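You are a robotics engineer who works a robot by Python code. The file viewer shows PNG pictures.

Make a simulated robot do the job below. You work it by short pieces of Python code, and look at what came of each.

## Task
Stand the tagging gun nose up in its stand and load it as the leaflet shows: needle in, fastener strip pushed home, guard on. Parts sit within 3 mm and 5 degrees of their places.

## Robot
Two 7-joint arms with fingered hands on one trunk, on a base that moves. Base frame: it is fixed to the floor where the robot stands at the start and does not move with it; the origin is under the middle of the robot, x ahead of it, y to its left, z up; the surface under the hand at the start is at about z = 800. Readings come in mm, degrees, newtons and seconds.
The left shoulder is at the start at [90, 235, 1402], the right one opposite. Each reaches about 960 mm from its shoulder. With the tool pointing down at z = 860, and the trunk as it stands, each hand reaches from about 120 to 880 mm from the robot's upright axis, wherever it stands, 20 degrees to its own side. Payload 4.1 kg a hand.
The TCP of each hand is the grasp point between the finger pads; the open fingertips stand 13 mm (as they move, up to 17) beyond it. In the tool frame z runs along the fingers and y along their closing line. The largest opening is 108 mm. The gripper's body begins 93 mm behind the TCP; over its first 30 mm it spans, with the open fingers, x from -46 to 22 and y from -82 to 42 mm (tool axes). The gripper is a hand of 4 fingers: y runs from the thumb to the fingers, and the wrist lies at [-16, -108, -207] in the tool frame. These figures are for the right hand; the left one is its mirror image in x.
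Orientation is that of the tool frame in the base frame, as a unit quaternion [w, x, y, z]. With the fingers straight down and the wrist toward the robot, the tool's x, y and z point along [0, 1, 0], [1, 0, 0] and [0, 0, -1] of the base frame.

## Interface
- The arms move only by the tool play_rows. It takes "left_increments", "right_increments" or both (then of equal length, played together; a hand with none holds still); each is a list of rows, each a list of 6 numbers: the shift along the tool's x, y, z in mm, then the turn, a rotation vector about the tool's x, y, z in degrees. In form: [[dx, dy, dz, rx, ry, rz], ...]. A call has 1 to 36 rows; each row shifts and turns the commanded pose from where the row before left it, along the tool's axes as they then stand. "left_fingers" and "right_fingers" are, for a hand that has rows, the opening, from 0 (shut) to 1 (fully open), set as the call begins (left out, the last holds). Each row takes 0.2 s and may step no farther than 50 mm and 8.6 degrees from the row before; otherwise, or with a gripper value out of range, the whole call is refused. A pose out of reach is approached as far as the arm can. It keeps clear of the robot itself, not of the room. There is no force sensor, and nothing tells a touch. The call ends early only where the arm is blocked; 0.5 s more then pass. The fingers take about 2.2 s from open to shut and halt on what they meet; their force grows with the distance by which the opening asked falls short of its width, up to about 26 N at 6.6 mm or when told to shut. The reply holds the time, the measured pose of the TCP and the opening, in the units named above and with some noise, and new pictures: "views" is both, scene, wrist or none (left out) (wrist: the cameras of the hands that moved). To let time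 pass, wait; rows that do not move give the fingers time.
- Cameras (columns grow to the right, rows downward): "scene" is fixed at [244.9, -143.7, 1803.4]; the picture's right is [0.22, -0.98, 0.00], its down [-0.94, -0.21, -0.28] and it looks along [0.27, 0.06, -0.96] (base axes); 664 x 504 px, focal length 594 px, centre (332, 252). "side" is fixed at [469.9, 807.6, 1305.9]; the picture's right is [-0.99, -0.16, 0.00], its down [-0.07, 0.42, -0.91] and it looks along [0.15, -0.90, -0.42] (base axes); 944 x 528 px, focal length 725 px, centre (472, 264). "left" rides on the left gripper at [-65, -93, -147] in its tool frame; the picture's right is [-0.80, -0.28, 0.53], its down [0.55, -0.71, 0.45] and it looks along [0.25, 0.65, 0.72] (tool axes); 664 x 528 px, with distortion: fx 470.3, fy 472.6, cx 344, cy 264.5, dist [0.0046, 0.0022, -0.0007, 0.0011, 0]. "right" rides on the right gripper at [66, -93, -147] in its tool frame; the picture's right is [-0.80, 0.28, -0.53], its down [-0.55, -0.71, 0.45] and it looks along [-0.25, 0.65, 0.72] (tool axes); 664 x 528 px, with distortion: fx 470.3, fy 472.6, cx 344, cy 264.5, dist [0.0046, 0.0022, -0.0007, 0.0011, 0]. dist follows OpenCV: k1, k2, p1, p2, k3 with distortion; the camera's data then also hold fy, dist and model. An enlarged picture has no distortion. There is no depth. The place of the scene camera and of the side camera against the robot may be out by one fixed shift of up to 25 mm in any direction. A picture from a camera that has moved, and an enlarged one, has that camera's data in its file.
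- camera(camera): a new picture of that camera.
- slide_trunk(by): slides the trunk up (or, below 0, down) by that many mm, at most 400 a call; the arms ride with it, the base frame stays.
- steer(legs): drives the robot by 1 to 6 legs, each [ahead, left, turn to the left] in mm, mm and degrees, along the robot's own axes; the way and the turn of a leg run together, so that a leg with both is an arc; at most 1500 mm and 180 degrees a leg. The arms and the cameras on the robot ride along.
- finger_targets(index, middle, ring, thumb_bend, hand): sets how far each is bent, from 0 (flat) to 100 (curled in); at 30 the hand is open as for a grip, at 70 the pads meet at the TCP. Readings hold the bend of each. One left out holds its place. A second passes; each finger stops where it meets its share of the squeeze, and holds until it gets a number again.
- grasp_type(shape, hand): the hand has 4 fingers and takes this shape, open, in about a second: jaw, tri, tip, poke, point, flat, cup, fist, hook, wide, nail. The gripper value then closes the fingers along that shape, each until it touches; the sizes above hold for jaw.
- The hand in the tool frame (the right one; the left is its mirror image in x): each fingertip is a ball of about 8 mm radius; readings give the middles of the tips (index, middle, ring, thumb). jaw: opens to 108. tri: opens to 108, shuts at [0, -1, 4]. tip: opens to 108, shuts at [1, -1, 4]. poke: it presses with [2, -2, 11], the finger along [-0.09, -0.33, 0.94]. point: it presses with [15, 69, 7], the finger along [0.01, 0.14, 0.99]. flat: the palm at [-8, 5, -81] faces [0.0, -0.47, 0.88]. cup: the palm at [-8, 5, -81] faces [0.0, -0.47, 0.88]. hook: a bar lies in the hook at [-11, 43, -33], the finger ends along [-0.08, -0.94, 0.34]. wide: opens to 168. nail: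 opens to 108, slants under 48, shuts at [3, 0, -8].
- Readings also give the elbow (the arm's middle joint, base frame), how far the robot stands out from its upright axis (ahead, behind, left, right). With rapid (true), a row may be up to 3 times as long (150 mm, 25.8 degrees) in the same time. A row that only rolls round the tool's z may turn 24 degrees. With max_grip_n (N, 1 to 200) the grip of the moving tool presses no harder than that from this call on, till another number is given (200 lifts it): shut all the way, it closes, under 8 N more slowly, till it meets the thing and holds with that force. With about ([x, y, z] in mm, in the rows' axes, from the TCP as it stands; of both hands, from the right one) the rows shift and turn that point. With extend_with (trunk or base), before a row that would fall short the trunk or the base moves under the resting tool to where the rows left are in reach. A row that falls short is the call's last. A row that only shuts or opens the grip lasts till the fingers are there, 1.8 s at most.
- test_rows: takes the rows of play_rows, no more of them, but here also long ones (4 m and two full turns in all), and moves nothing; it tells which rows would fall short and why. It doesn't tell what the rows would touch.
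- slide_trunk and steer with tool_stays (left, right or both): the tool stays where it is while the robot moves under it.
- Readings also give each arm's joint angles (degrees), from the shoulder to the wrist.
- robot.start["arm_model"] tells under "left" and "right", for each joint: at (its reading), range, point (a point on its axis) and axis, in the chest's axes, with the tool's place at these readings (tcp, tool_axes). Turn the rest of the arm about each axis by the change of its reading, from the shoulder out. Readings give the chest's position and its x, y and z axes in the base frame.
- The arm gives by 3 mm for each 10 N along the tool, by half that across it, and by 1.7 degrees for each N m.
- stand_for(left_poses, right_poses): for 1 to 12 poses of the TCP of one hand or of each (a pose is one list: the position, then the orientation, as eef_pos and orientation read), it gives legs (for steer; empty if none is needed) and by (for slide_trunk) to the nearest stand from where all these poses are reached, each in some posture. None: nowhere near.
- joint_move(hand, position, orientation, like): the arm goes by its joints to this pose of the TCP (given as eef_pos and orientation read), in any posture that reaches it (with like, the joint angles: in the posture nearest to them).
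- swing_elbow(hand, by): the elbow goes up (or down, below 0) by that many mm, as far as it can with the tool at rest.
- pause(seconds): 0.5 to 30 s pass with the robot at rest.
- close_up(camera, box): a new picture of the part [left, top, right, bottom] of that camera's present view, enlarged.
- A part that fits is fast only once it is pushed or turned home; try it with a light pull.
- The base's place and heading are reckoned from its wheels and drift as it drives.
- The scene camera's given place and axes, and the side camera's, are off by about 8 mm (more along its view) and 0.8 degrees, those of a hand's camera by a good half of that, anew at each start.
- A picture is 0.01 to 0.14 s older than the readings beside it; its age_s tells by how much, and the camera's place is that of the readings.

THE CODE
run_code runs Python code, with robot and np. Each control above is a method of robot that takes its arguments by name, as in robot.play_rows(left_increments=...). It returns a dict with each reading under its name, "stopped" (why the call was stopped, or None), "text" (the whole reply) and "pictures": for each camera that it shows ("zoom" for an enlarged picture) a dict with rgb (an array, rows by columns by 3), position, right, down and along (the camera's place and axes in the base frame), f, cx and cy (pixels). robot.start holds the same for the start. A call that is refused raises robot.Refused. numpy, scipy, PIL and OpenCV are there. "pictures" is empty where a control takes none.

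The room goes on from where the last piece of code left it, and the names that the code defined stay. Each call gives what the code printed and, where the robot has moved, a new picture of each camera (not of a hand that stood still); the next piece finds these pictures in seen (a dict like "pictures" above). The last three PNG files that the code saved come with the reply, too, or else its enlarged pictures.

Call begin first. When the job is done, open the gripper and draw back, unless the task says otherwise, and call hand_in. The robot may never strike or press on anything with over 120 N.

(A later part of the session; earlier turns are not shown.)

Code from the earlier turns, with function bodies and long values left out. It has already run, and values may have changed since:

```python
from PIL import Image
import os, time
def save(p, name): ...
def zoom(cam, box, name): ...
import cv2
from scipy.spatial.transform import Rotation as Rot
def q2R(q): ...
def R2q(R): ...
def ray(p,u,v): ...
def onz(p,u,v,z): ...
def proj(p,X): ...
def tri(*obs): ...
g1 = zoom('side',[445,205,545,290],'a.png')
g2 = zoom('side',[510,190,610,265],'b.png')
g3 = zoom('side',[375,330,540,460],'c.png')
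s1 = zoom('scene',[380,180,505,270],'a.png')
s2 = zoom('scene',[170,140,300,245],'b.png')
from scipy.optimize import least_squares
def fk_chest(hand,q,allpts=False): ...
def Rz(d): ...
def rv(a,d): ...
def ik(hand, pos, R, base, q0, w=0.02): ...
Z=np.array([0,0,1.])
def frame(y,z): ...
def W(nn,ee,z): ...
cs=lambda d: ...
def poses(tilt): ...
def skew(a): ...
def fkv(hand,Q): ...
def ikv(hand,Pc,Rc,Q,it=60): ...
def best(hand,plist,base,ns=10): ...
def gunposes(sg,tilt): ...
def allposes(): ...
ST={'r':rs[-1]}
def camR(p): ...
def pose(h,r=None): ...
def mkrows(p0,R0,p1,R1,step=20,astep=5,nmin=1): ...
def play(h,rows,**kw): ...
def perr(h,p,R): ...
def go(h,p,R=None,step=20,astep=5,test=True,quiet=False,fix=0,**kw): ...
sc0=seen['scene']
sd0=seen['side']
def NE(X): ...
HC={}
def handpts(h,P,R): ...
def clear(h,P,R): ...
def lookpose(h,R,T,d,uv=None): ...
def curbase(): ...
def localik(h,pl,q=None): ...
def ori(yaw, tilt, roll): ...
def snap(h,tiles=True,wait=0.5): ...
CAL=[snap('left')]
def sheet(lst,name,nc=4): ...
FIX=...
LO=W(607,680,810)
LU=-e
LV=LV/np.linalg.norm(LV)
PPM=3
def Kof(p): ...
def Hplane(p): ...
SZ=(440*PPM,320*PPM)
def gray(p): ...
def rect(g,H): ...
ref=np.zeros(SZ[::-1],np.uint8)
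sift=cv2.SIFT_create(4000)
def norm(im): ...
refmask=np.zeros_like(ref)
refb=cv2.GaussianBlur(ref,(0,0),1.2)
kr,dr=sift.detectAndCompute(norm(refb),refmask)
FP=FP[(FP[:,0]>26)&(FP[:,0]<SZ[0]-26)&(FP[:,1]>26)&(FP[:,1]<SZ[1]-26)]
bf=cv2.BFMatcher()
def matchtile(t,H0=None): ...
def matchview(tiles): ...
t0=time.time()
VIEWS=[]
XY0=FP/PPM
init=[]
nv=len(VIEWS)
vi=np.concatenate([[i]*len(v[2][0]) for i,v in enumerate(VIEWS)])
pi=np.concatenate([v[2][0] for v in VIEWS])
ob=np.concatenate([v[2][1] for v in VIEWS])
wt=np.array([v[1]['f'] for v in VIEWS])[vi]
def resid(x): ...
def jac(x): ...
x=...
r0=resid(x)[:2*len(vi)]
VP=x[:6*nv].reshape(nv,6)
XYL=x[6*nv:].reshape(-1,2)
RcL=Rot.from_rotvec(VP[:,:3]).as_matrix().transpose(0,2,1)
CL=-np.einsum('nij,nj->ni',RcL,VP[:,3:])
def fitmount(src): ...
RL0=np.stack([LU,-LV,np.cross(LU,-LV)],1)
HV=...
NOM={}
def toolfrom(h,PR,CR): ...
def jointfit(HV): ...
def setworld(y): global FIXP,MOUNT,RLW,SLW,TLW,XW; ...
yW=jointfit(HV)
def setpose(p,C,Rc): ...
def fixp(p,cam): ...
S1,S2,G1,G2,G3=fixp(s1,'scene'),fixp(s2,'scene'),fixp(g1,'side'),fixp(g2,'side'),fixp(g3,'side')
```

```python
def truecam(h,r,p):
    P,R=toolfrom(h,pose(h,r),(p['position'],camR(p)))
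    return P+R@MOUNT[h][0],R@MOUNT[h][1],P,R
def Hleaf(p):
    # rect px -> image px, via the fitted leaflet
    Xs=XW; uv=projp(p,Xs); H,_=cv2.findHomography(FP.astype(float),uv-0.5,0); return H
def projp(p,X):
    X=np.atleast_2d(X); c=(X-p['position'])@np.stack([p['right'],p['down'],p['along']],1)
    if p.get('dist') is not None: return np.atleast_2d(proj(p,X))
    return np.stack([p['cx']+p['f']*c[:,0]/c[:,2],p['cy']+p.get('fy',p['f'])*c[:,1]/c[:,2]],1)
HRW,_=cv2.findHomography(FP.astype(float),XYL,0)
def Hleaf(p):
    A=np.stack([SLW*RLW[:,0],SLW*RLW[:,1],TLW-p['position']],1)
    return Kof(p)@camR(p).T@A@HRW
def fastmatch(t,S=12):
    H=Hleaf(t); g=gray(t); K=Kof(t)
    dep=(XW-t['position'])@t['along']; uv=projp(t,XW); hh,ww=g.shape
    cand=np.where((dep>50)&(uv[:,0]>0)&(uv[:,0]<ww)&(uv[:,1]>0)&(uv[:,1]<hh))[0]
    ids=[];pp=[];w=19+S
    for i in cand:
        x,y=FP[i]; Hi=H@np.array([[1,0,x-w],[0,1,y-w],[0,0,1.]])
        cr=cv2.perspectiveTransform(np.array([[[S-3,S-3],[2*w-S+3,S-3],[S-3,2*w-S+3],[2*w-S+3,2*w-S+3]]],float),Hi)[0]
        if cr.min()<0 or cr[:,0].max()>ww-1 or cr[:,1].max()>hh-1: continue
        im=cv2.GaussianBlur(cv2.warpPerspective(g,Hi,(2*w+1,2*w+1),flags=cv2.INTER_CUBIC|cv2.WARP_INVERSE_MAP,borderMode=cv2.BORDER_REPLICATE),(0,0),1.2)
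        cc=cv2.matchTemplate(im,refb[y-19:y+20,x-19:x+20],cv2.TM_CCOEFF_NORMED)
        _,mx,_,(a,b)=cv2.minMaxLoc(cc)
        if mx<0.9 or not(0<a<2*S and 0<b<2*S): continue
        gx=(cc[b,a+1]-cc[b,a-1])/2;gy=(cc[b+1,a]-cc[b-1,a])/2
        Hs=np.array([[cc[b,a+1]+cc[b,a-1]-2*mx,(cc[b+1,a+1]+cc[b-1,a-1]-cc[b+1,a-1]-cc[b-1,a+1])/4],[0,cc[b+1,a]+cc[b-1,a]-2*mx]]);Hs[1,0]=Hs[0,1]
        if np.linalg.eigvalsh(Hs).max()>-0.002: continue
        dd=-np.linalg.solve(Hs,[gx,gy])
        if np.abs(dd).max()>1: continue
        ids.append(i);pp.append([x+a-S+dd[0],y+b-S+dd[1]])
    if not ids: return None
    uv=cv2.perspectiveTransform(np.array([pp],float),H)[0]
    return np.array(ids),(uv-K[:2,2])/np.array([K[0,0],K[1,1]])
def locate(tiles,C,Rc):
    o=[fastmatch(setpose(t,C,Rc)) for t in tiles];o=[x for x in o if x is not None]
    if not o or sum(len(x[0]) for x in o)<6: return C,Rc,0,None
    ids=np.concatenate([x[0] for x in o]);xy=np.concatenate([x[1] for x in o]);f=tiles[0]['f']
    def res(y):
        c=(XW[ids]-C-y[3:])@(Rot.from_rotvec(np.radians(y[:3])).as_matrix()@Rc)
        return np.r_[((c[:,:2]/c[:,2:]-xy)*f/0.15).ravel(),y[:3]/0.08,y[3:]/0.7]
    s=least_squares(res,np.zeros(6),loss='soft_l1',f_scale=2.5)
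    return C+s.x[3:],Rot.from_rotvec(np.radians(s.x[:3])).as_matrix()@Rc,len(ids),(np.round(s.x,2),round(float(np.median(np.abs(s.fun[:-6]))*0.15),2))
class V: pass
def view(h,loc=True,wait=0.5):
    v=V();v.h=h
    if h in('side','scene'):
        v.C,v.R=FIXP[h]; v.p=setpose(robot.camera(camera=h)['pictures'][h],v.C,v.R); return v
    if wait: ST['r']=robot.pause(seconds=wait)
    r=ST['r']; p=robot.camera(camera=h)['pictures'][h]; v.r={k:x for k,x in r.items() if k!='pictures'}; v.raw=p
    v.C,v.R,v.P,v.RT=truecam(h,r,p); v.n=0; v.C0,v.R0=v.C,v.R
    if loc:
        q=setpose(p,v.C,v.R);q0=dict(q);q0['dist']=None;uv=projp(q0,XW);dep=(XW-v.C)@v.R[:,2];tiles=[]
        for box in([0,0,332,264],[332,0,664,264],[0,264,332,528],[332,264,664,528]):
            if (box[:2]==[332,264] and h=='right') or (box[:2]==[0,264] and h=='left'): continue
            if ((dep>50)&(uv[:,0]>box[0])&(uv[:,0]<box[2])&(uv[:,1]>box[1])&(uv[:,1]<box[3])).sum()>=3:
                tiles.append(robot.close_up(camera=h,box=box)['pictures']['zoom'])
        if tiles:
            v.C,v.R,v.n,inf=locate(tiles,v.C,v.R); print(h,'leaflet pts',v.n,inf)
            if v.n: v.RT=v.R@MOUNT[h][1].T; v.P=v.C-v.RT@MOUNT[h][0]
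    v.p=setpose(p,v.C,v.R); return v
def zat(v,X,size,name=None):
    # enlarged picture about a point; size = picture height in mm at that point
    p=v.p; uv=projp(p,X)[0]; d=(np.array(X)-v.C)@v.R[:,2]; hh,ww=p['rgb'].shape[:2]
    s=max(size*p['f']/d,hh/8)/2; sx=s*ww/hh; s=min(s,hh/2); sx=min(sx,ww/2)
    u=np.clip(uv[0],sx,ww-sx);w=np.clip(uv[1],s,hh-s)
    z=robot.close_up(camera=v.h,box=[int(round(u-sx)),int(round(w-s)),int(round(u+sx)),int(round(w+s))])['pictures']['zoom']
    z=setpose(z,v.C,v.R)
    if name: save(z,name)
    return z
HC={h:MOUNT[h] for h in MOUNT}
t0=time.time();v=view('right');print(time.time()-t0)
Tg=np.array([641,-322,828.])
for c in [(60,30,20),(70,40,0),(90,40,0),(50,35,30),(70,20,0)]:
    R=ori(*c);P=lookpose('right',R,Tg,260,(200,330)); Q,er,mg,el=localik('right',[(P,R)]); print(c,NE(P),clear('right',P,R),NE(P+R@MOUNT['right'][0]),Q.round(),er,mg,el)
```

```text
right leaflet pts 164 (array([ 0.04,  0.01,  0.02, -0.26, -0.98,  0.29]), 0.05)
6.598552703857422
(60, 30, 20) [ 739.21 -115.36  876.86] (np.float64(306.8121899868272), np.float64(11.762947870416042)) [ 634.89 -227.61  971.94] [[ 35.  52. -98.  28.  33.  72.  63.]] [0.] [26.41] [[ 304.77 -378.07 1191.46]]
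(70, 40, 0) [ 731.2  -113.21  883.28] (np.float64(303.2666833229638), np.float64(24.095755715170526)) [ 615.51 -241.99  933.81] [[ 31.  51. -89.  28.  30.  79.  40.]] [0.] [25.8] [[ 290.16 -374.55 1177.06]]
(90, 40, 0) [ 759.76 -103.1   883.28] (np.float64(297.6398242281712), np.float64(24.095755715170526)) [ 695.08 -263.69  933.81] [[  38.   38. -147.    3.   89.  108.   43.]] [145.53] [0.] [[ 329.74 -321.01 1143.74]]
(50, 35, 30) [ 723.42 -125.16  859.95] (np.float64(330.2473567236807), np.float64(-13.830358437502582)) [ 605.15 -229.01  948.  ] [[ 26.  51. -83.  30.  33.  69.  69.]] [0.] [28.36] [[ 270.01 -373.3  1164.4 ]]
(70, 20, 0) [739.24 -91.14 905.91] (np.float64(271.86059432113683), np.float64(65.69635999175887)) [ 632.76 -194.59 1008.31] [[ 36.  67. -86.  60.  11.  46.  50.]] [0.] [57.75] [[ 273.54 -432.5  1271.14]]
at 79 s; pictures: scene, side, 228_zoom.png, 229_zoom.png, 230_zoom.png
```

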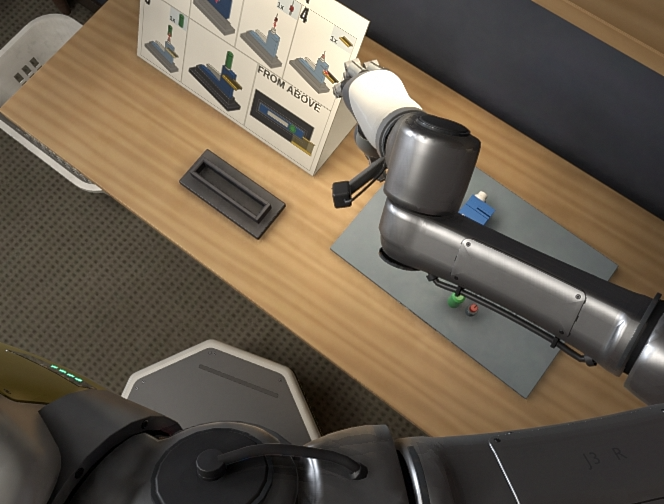

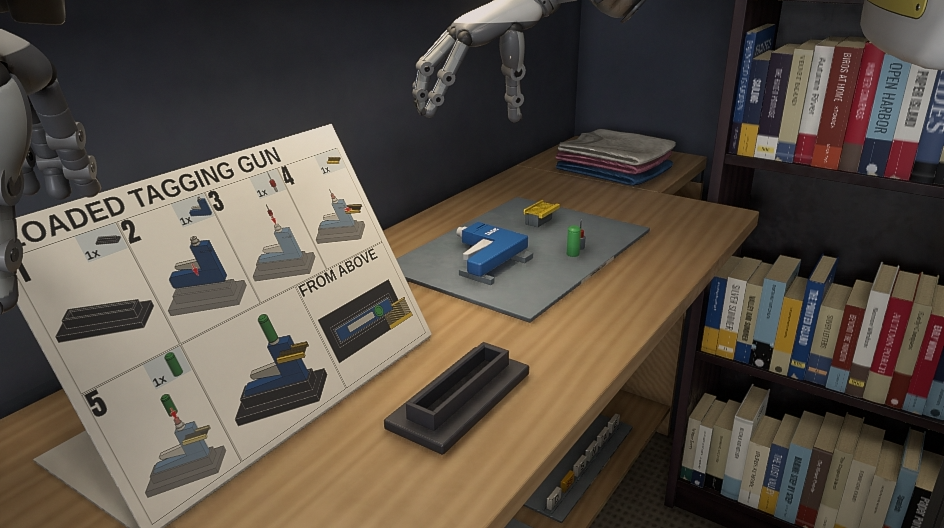

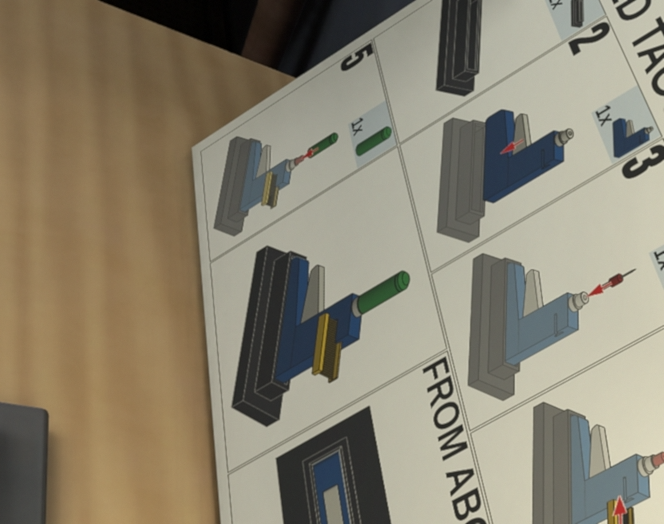

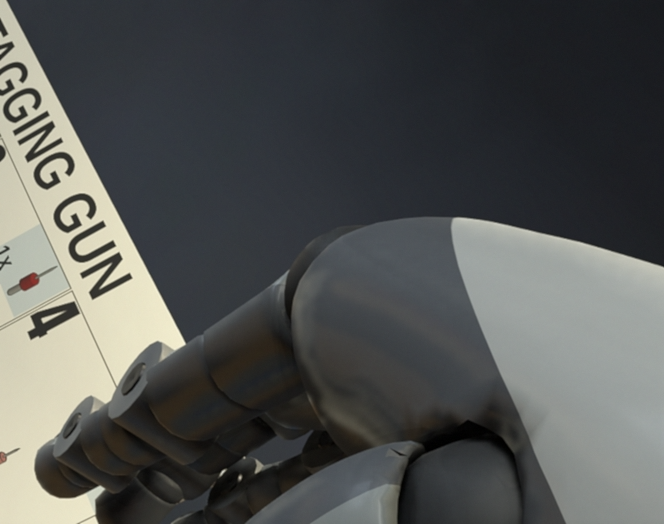

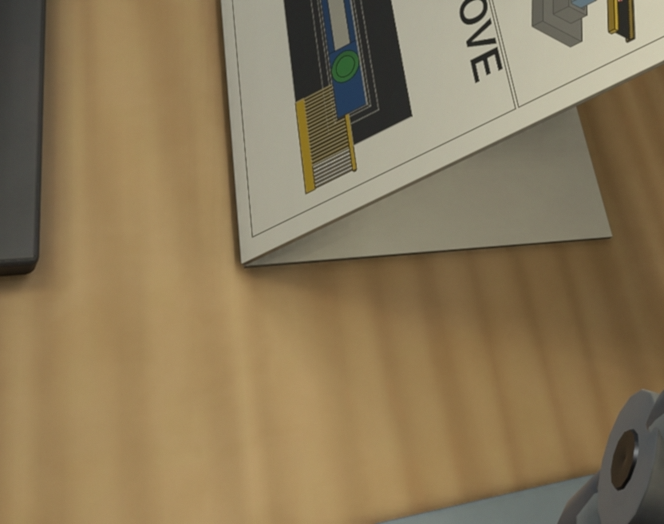

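```python
R=ori(62,25,0);P=lookpose('right',R,Tg,340,(200,270));print(NE(P),clear('right',P,R),NE(P+R@MOUNT['right'][0]))
go('right',W(660,-20,1050),ori(58,15,0))
go('right',P,R)
vA=view('right')
zA1=zat(vA,Tg,50,'a.png'); zA2=zat(vA,[600,-280,830],150,'b.png')
zA3=zat(vA,[540,-410,830],75,'c.png')
```

```text
[ 701.95 -180.2   924.3 ] (np.float64(363.56348153928457), np.float64(78.8419075793148)) [ 578.16 -275.24 1014.66]
right at [ 592.4 -293.3 1049.6] err [ 0.12 -1.4  -0.4 ] [-0.27  0.16 -0.37] q [33.3, 91.5, -74.1, 114.8, 17.6, 2.8, 53.6]
right at [ 563.3 -452.4  922.4] err [-0.72  2.66 -1.9 ] [ 0.35 -0.26  0.24] q [21.0, 75.5, -72.9, 66.5, 18.5, 48.7, 42.4]
right leaflet pts 0 None
at 85 s; pictures: scene, right, side, a.png, b.png, c.png
```

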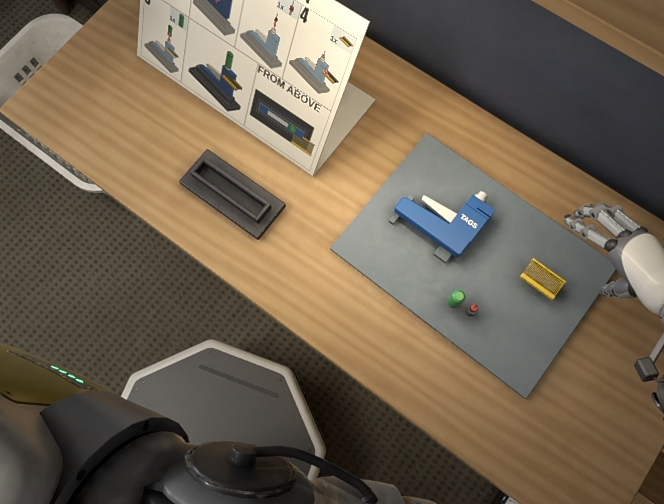

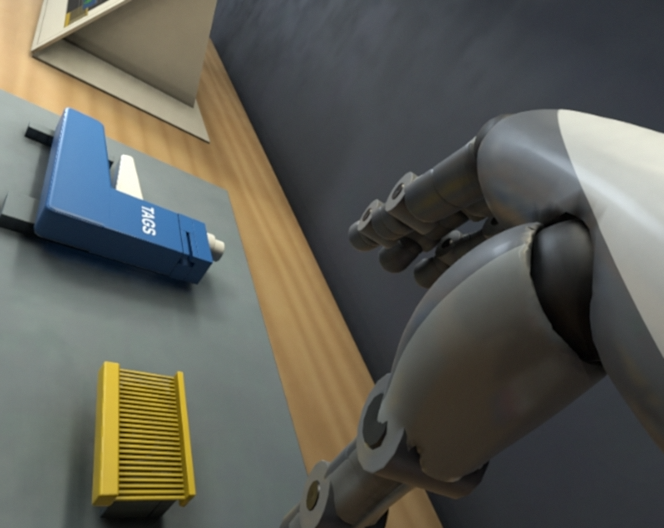

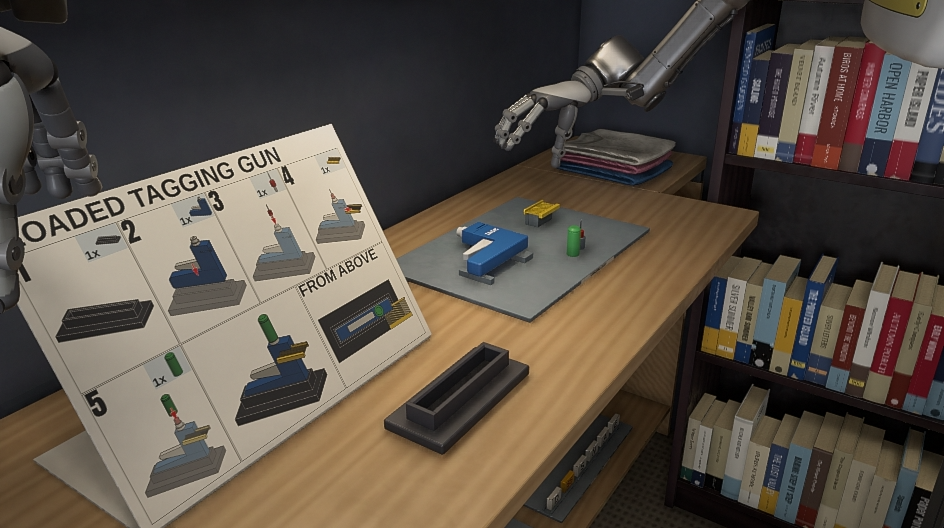

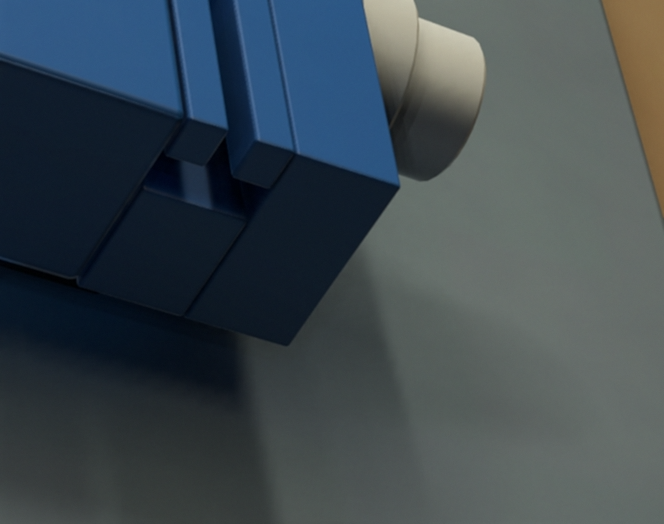

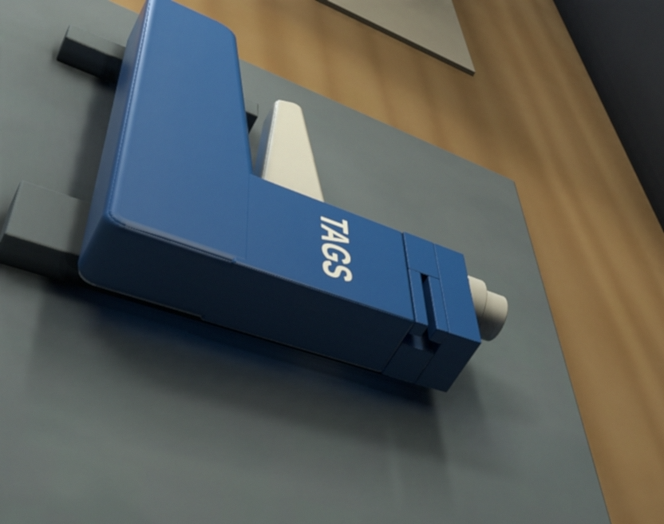

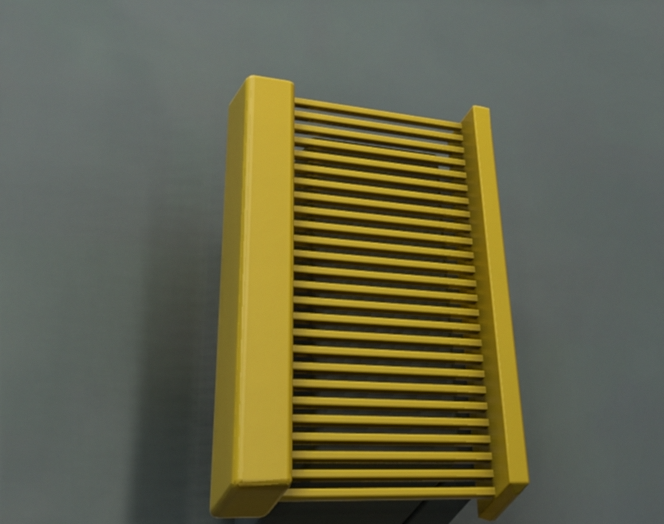

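```python
def onplane(p,u,v,X0,nrm):
    o,d=ray(p,u,v); return o+d*((np.array(X0)-o)@nrm)/(d@nrm)
print('corner',tri((S1,613,173),(G1,367,104),(zA1,399,187)))
print('corner L',tri((S1,495,89),(G1,267,155),(zA2,463,253)))
print('inner',tri((S1,370,243),(G1,478,217),(zA2,250,174)))
print('step',tri((S1,478,342),(zA2,235,261)))
GO=np.array([641.66,-323.5,840.0]); ga=np.array([661.86,-282.97,840])-GO; print(np.linalg.norm(ga)); ga/=np.linalg.norm(ga); gb=np.array([ga[1],-ga[0],0]); print(np.degrees(np.arctan2(gb[1],gb[0])))
RG=np.stack([ga,gb,Z],1)
print('right face')
X0=onz(zA1,399,187,840); print(X0-GO)
for uv in [(399,187),(289,346),(166,152),(143,188),(250,222),(270,189),(207,166),(232,175),(227,129),(255,141),(187,119),(296,153),(79,284)]:
    print(uv,(onplane(zA1,*uv,X0,ga)-X0)@RG)
print('top face, scene')
for nm,uv,z in [('inner',(370,243),840),('trig top at head',(409,192),835),('trig end a',(236,96),835),('handle end front',(131,104),839),('handle end back',(78,158),839),('back corner',(425,410),839),('slot end a',(524,150),840),('slot end b',(516,162),840),('nose tip',(551,82),828),('step',(478,342),840)]:
    print(nm,(onz(S1,*uv,z)-GO)@RG)
print('strip')
vs=view('scene'); zs=zat(vs,[540,-410,830],90,'a.png')
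for a,b in [((249,75),(345,177)),((490,107),(219,138)),((529,484),(350,70)),((233,483),(469,101))]: print(tri((zA3,*a),(G2,*b)))
zs2=zat(vs,[480,-300,830],90,'b.png')
```

```text
corner (array([ 641.51, -323.45,  839.66]), [0.2, 0.31, 0.5])
corner L (array([ 661.61, -282.72,  840.09]), [0.36, 0.28, 0.62])
inner (array([ 601.6 , -252.46,  839.2 ]), [1.06, 0.23, 0.99])
step (array([ 578.09, -290.82,  838.58]), [0.26, 0.26])
45.284885999635684
-26.491493530973806
right face
[-1.38 -0.45  0.  ]
(399, 187) [0. 0. 0.]
(289, 346) [  0.     0.23 -21.4 ]
(166, 152) [ -0.   -20.76  -4.38]
(143, 188) [  0.   -20.67  -8.92]
(250, 222) [ -0.   -10.26  -8.94]
(270, 189) [ -0.   -10.49  -4.72]
(207, 166) [ -0.   -16.79  -4.45]
(232, 175) [  0.   -14.32  -4.54]
(227, 129) [  0.   -17.19   0.08]
(255, 141) [ -0.   -14.33  -0.2 ]
(187, 119) [ -0.   -20.84  -0.26]
(296, 153) [  0.   -10.39  -0.03]
(79, 284) [  0.   -20.65 -21.38]
top face, scene
inner [ 45.96 -66.75   0.  ]
trig top at head [ 46.67 -43.21  -5.  ]
trig end a [108.72 -51.05  -5.  ]
handle end front [132.62 -75.69  -1.  ]
handle end back [ 134.68 -100.8    -1.  ]
back corner [   0.91 -100.13   -1.  ]
slot end a [ 26.25 -11.18   0.  ]
slot end b [ 25.89 -16.07   0.  ]
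nose tip [ 33.45  18.87 -12.  ]
step [  0.86 -72.3    0.  ]
strip
(array([ 538.61, -380.29,  836.2 ]), [0.03, 0.03])
(array([ 571.47, -396.86,  838.22]), [0.12, 0.12])
(array([ 543.39, -452.4 ,  838.  ]), [0.17, 0.17])
(array([ 511.15, -435.26,  837.27]), [0.42, 0.42])
at 85 s; pictures: a.png, b.png
```

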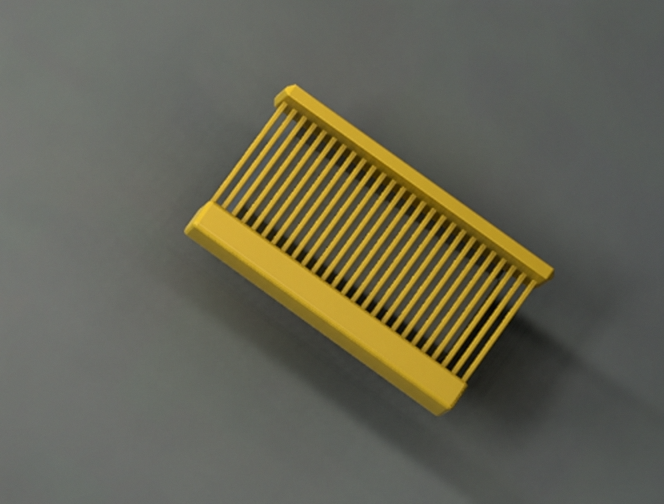

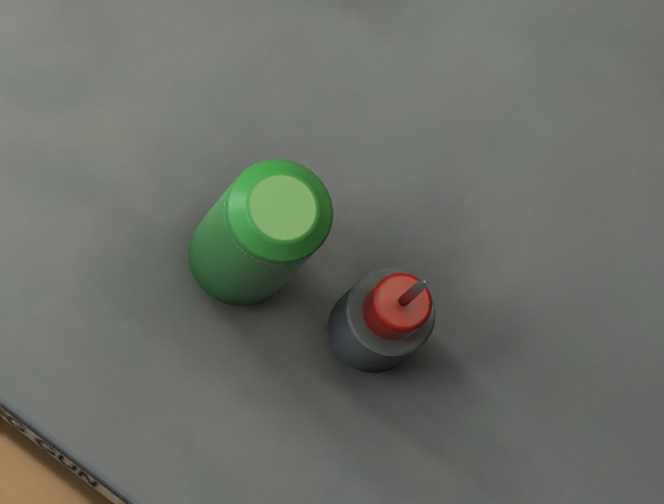

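```python
vs=view('scene'); vd=view('side')
def bright(z,g=2.2):
    return np.clip(255*(z['rgb']/255.)**(1/g)*1.5-60,0,255).astype(np.uint8)
def two(ims,name): 
    h=max(i.shape[0] for i in ims); Image.fromarray(np.hstack([np.pad(i,((0,h-i.shape[0]),(0,0),(0,0))) for i in ims])).save(name)
k1=zat(vs,[615,180,825],80);k2=zat(vs,[563,68,825],80)
k3=zat(vd,[618,185,828],60);k4=zat(vd,[558,58,828],60)
two([bright(k1),bright(k2)],'a.png'); Image.fromarray(bright(k3)).save('b.png'); Image.fromarray(bright(k4)).save('c.png')
```

```text
at 85 s; pictures: a.png, b.png, c.png
```

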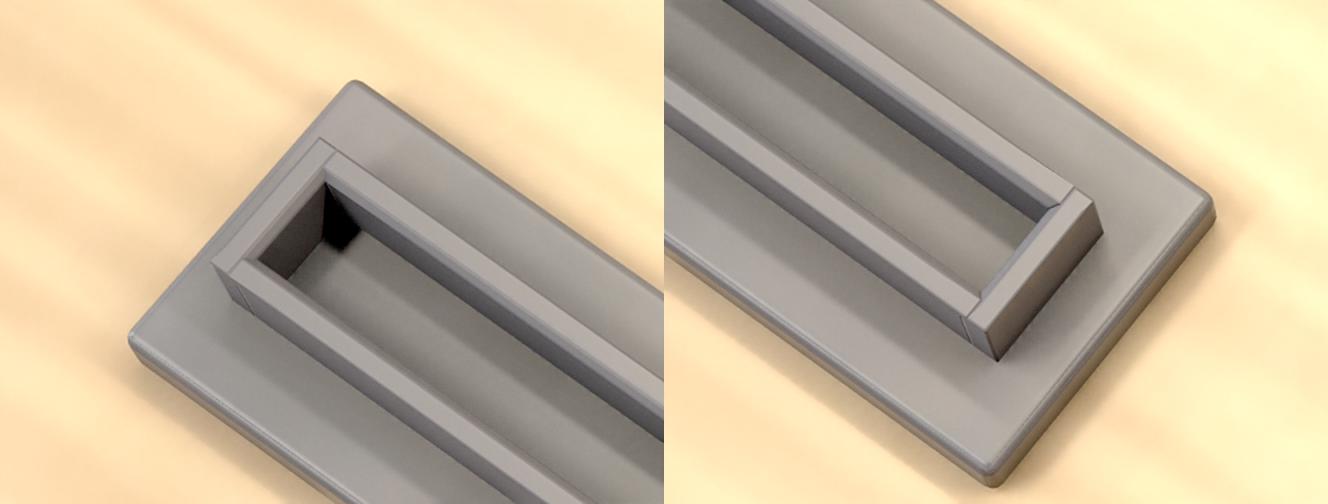

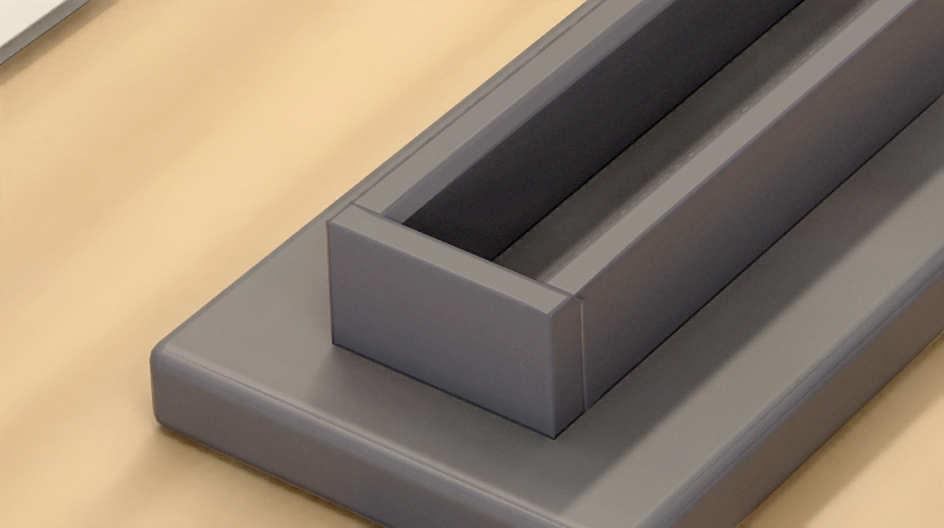

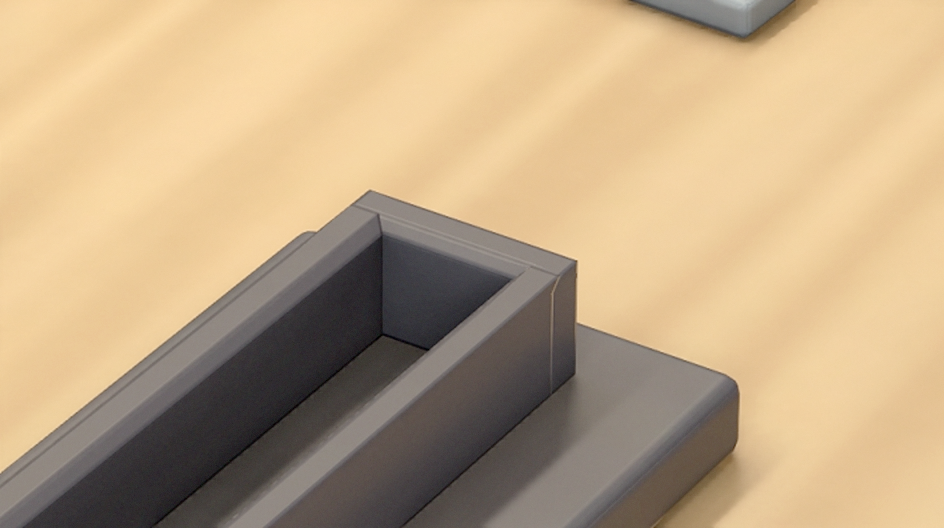

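```python
c1=tri((k1,321,138),(k3,328,222));c2=tri((k1,212,261),(k3,551,314));c3=tri((k2,1091-664,199),(k4,370,190));c4=tri((k2,985-664,333),(k4,577,261))
for c in(c1,c2,c3,c4):print(c)
SO=(c1[0]+c2[0]+c3[0]+c4[0])/4; sa=(c1[0]+c2[0]-c3[0]-c4[0])/2; print('centre',SO,'len',np.linalg.norm(sa),'wid',np.linalg.norm(c1[0]-c2[0]),np.linalg.norm(c3[0]-c4[0]),sa[2])
sa[2]=0;sa/=np.linalg.norm(sa);sn=np.array([sa[1],-sa[0],0]);print(np.degrees(np.arctan2(sn[1],sn[0])))
RS=np.stack([sn,sa,Z],1)
L=lambda t:(np.round((t[0]-SO)@RS,2),t[1])
print('foot',L(tri((k1,248,317),(k3,554,438))),L(tri((k2,998-664,361),(k4,576,373))))
print('chamfer top',L(tri((k2,1060-664,204),(k4,378,212))),L(tri((k2,980-664,298),(k4,526,267))))
X=tri((k2,1060-664,204),(k4,378,212))[0]
for uv in[(382,232),(383,334)]:
    for dn in (11,11.5,12): print(uv,dn,(onplane(k4,*uv,SO+sn*dn,sn)-SO)@RS)
for uv in [(326,181),(259,258)]: print((onz(k1,*uv,SO[2]-2.5)-SO)@RS)
for uv in [(328,168),(246,259)]: print((onz(k1,*uv,SO[2])-SO)@RS)
print('table',(onplane(k3,160,426,SO+sa*88,sa)-SO)@RS, SO[2])
```

```text
(array([636.74, 185.99, 833.79]), [0.04, 0.04])
(array([603.38, 200.98, 834.08]), [0.23, 0.23])
(array([575.05,  49.24, 834.37]), [0.05, 0.05])
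(array([541.42,  63.82, 833.98]), [0.15, 0.15])
centre [589.15 125.01 834.05] len 150.2609087116442 wid 36.57235162164516 36.65832459947757 -0.24454210420668687
-24.29426700336708
foot (array([-17.66,  72.03, -22.94]), [1.47, 1.47]) (array([-18.16, -75.34, -19.63]), [0.24, 0.24])
chamfer top (array([ 13.67, -70.19,   0.31]), [0.1, 0.1]) (array([-12.9 , -69.69,   0.01]), [0.11, 0.11])
(382, 232) 11 [ 11.   -67.01  -0.63]
(382, 232) 11.5 [ 11.5  -67.79  -1.2 ]
(382, 232) 12 [ 12.   -68.56  -1.76]
(383, 334) 11 [ 11.   -67.38 -18.89]
(383, 334) 11.5 [ 11.5  -68.16 -19.48]
(383, 334) 12 [ 12.   -68.93 -20.07]
[11.65 68.75 -2.5 ]
[-10.96  68.67  -2.5 ]
[13.7  69.19  0.  ]
[-13.33  69.59   0.  ]
table [ 38.86  88.   -34.27] 834.0531322473155
at 85 s; pictures: none, as the robot has not moved
```

```python
go('right',W(680,-60,1000),ori(75,10,0))
r=robot.grasp_type(shape='tri',hand='right');ST['r']=r;print(r['right_grip_width'],r['right_bend'],r['right_fingertips'])
def fing(h,val,n=1,**kw):
    r=play(h,[[0,0,0,0,0,0]]*n,**{h+'_fingers':val},**kw); print('open',val,r[h+'_grip_width'],r[h+'_bend'],r[h+'_fingertips']); return r
for val in (0.75,0.6,0.42,0.3,0.2,0.1,0.0): fing('right',val)
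vs=view('side'); zat(vs,pose('right')[0]+[0,0,40],220,'a.png')
vr=view('right',loc=False); save(vr.p,'b.png')
fing('right',0.42)
vs=view('side'); zat(vs,pose('right')[0]+[0,0,40],220,'c.png')
```

```text
right at [ 594.1 -336.7 1002.2] err [ 0.21 -0.11  2.2 ] [-0.06  0.2  -0.01] q [45.0, 84.7, -88.6, 89.6, -8.9, 31.1, 68.7]
105.5 [30.0, 30.0, 93.0, 31.0] [[10.5, 62.2, 4.4], [-10.3, 61.9, 3.8], [-26.7, -8.8, -57.8], [-6.6, -61.2, 1.8]]
open 0.75 73.3 [43.0, 43.0, 96.0, 43.0] [[9.6, 43.8, 4.3], [-8.6, 44.6, 4.2], [-26.7, -7.6, -61.8], [-3.9, -39.7, 2.7]]
open 0.6 63.8 [46.0, 46.0, 95.0, 47.0] [[8.9, 40.9, 3.7], [-9.2, 40.5, 4.3], [-26.8, -7.7, -59.7], [-3.9, -39.7, 2.7]]
open 0.42 45.4 [53.0, 54.0, 95.0, 53.0] [[8.3, 30.3, 4.3], [-10.6, 30.5, 4.3], [-26.8, -7.7, -59.7], [-3.2, -29.8, 4.2]]
open 0.3 29.6 [58.0, 58.0, 95.0, 59.0] [[9.9, 23.2, 3.7], [-9.6, 22.7, 3.4], [-26.8, -7.7, -59.7], [-0.7, -22.7, 3.1]]
open 0.2 20.6 [62.0, 62.0, 95.0, 63.0] [[8.7, 18.4, 3.6], [-10.5, 18.9, 3.3], [-26.8, -7.7, -59.7], [-1.0, -19.5, 2.8]]
open 0.1 9.5 [66.0, 67.0, 95.0, 66.0] [[9.6, 13.0, 4.3], [-8.5, 12.2, 4.4], [-26.7, -7.2, -60.1], [0.2, -13.5, 3.0]]
open 0.0 0.0 [70.0, 72.0, 96.0, 71.0] [[10.7, 4.9, 4.5], [-9.1, 0.5, 2.2], [-27.6, -6.5, -62.1], [2.2, -3.0, 2.4]]
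open 0.42 44.6 [54.0, 53.0, 95.0, 54.0] [[9.3, 30.0, 3.9], [-10.0, 30.3, 3.8], [-27.4, -8.1, -58.6], [-2.9, -31.1, 3.1]]
at 98 s; pictures: scene, right, side, a.png, b.png, c.png
```

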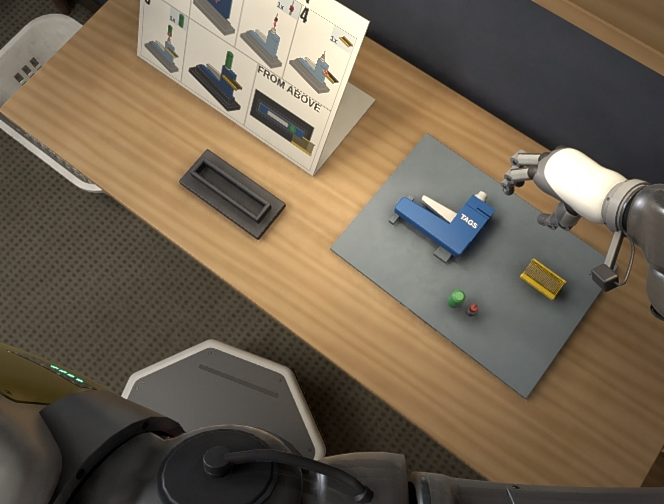

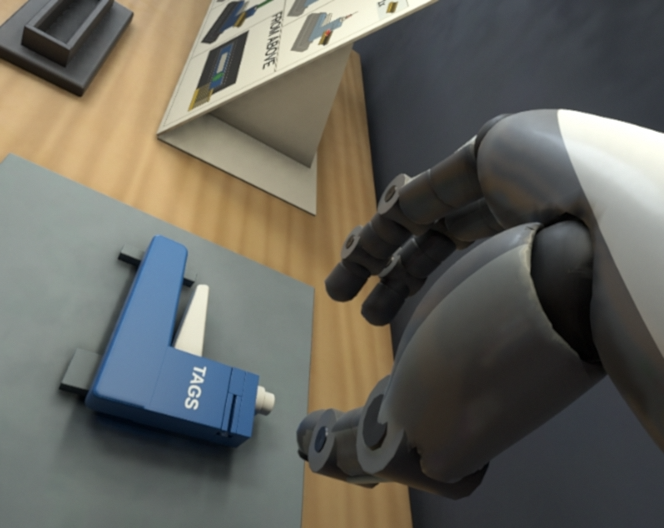

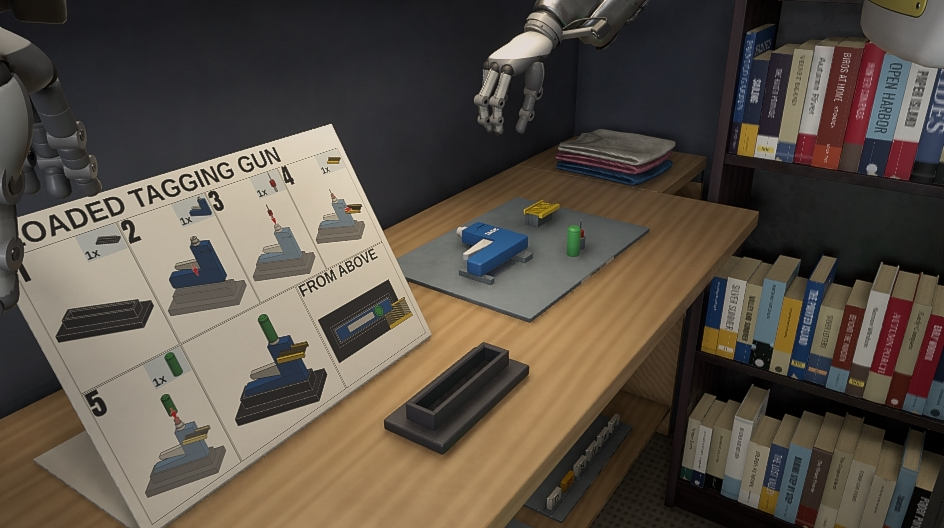

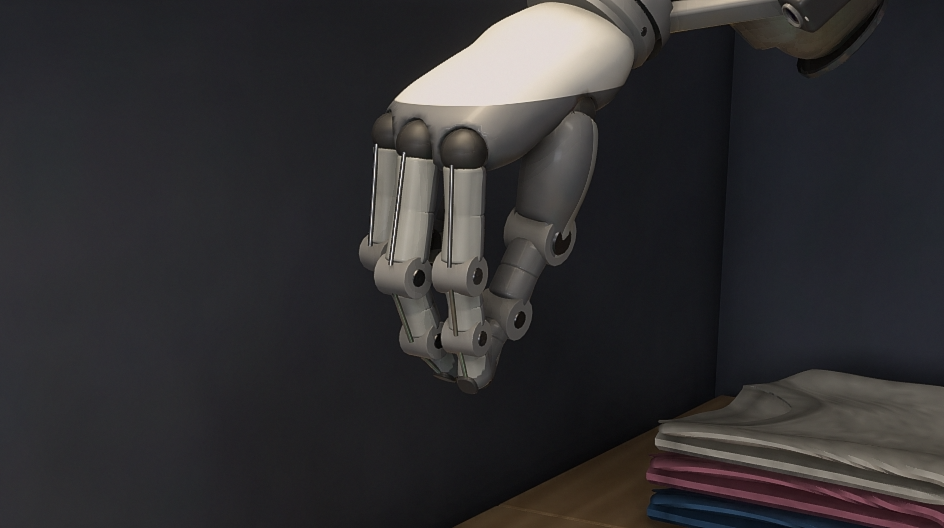

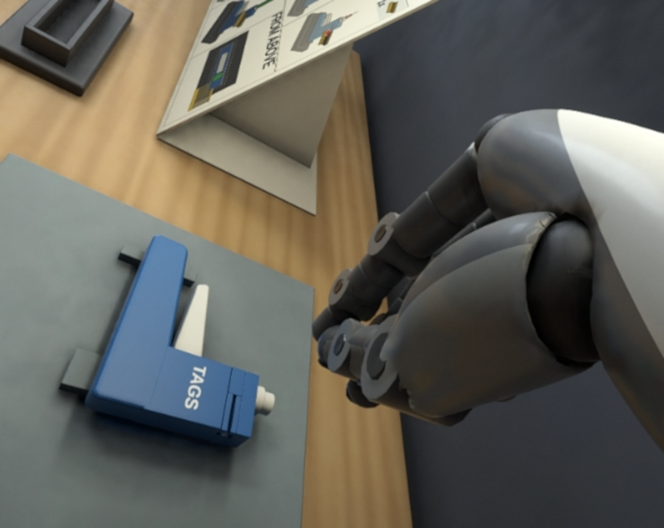

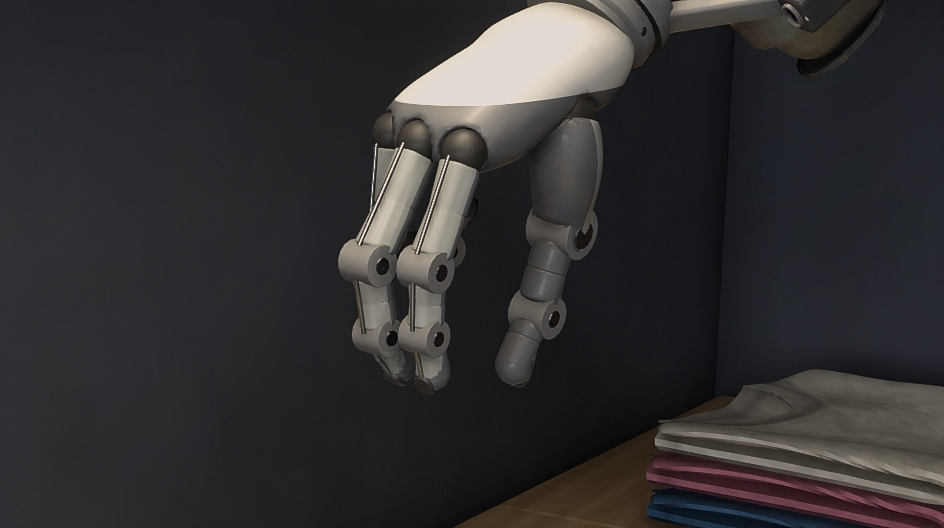

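```python
c_,s_=cs(12)
Rpick=frame(ga,-Z*c_-gb*s_)
Ppick=GO+ga*22.6+gb*(-20.5)+Z*(-11.5)-4*Rpick[:,2]
RGS=np.stack([sa,Z,-sn],1)   # gun axes a,b,c when standing
GOS=SO+sa*(-67.5)-sn*11+Z*(82)
Rplace=RGS@RG.T@Rpick; Pplace=GOS+RGS@RG.T@(Ppick-GO)
print(np.linalg.det(RG),np.linalg.det(RGS),Ppick,Pplace,Rplace)
def chain(h,pl,step=40,astep=8):
    p0,R0=pose(h);rows=[]
    for p,R in pl: rows+=mkrows(p0,R0,np.array(p),R,step,astep);p0,R0=np.array(p),R
    return rows
def slerp(R0,R1,t): return R0@Rot.from_rotvec(t*Rot.from_matrix(R0.T@R1).as_rotvec()).as_matrix()
path=[(Ppick+Z*80,Rpick),(Ppick,Rpick),(Ppick+Z*100,Rpick),(W(560,60,1010),slerp(Rpick,Rplace,0.5)),(W(490,180,1000),Rplace),(Pplace+Z*60,Rplace),(Pplace,Rplace),(Pplace-sn*90,Rplace)]
print(robot.test_rows(right_increments=chain('right',path,70,15))['text'])
q=None
for p,R in path:
    Q,er,mg,el=localik('right',[(p,R)],q);q=Q[0];print(Q.round(),er,mg,NE(el[0]))
```

```text
-0.9999999999999999 -0.9999999999999999 [ 634.14 -294.5   832.41] [567.56  85.49 896.38] [[-0.19  0.41  0.89]
 [ 0.09  0.91 -0.4 ]
 [-0.98 -0.   -0.21]]
every row is in reach
right fingertips at the last pose, as now bent (base frame): [[500.0, 149.0, 887.0], [504.0, 147.0, 907.0], [435.0, 136.0, 936.0], [477.0, 92.0, 900.0]]
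[[ 52.  60. -94.  57. -26.  55.  82.]] [0.] [52.76] [ 492.31 -216.45 1294.67]
[[ 46.  49. -93.  39. -23.  58.  75.]] [0.] [37.31] [ 486.9  -172.64 1225.95]
[[ 51.  62. -88.  59. -32.  57.  87.]] [0.] [56.55] [ 486.73 -226.69 1298.98]
[[  54.   83. -108.  127.  -35.  -26.   61.]] [0.] [17.16] [ 422.63 -313.61 1391.64]
[[ 18.  50. -88. 119. -69. -64.  26.]] [0.] [25.16] [ 354.11 -244.54 1141.69]
[[ 14.  27. -80. 102. -68. -58.  16.]] [0.] [42.08] [ 308.85 -125.14 1050.73]
[[ 11.  24. -77.  90. -77. -53.  26.]] [0.] [47.23] [ 286.66 -116.68 1040.36]
[[  1.  21. -79.  92. -85. -56.  23.]] [0.] [44.22] [ 217.41 -119.44 1025.8 ]
at 98 s; pictures: scene, side
```

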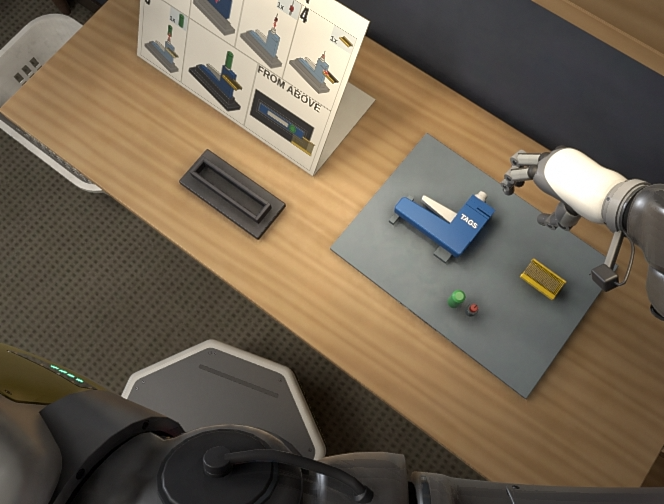

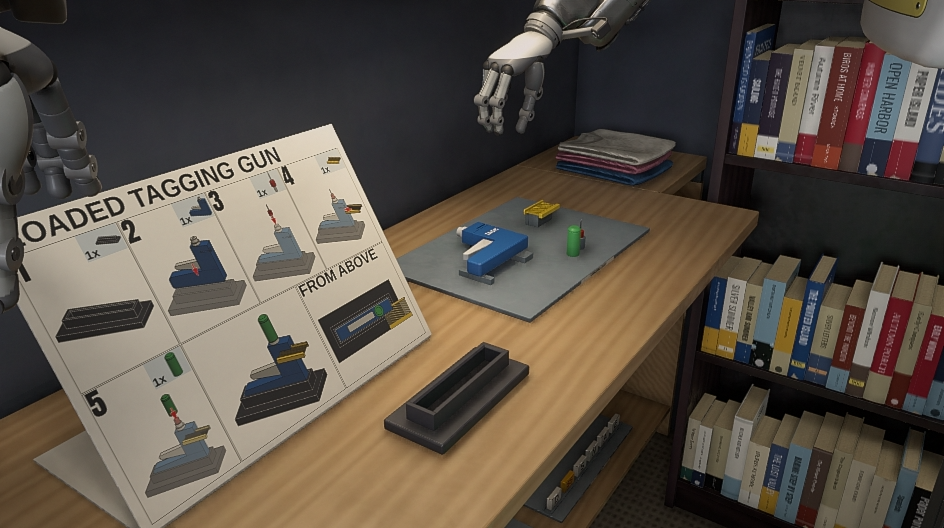

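```python
fing('right',0.63)
go('right',Ppick-Rpick[:,2]*100,Rpick)
go('right',Ppick-Rpick[:,2]*40,Rpick,step=12)
def gunmodel():
    E=[]
    def loop(pts): 
        for i in range(len(pts)):E.append((pts[i],pts[(i+1)%len(pts)]))
    out=[(0,0),(45.3,0),(45.3,-66.7),(135,-75.5),(135,-102),(0,-102)]
    for c in(0,-22): loop([(a,b,c) for a,b in out])
    for a,b in out:E.append(((a,b,0),(a,b,-22)))
    loop([(0,-10.3,-4.5),(0,-10.3,-9),(0,-20.7,-9),(0,-20.7,-4.5)])
    loop([(0,-14.2,0),(26,-14.2,0),(26,-16.9,0),(0,-16.9,0)])
    return np.array(E,float)
GM=gunmodel()
def draw(z,segs=None,pts=None,col=(255,0,255),im=None,rad=None):
    im=z['rgb'].copy() if im is None else im
    if segs is not None:
        for a,b in segs:
            uv=projp(z,np.array([a,b]))-0.5
            if np.abs(uv).max()<1e4: cv2.line(im,tuple(int(x) for x in uv[0]*16),tuple(int(x) for x in uv[1]*16),col,1,cv2.LINE_AA,4)
    if pts is not None:
        for X in pts:
            uv=projp(z,X)[0]-0.5; r=3 if rad is None else rad*z['f']/((X-z['position'])@z['along'])
            cv2.circle(im,tuple(int(x) for x in uv*16),int(r*16),(0,255,0),1,cv2.LINE_AA,4)
    return im
def tips(v): return v.P+np.array(v.r[v.h+'_fingertips'])@v.RT.T
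vr=view('right',loc=False); z=zat(vr,Ppick+Z*10,130); Image.fromarray(draw(z,GO+GM@RG.T,tips(vr),rad=8)).save('a.png')
vd=view('side'); zz=zat(vd,Ppick+Z*20,130); Image.fromarray(draw(zz,GO+GM@RG.T,tips(vr),rad=8)).save('b.png')
vs=view('scene'); zz=zat(vs,Ppick+Z*20,160); Image.fromarray(draw(zz,GO+GM@RG.T,tips(vr),rad=8)).save('c.png')
print(vr.P-(Ppick-Rpick[:,2]*40))
```

```text
open 0.63 65.8 [45.0, 45.0, 95.0, 46.0] [[9.4, 40.9, 3.9], [-9.6, 40.6, 3.9], [-27.4, -8.1, -58.6], [-3.6, -41.8, 2.5]]
right at [ 651.7 -303.6  931.6] err [-1.05  0.17  1.37] [ 0.37 -0.06  0.17] q [58.7, 60.6, -104.3, 56.3, -17.2, 55.3, 78.9]
right at [ 643.3 -299.6  870.4] err [ 1.72 -1.39 -1.14] [-0.2   0.08  0.12] q [53.3, 55.3, -103.4, 49.7, -15.5, 54.3, 74.7]
[ 2.17 -1.07 -0.7 ]
at 104 s; pictures: scene, right, side, a.png, b.png, c.png
```

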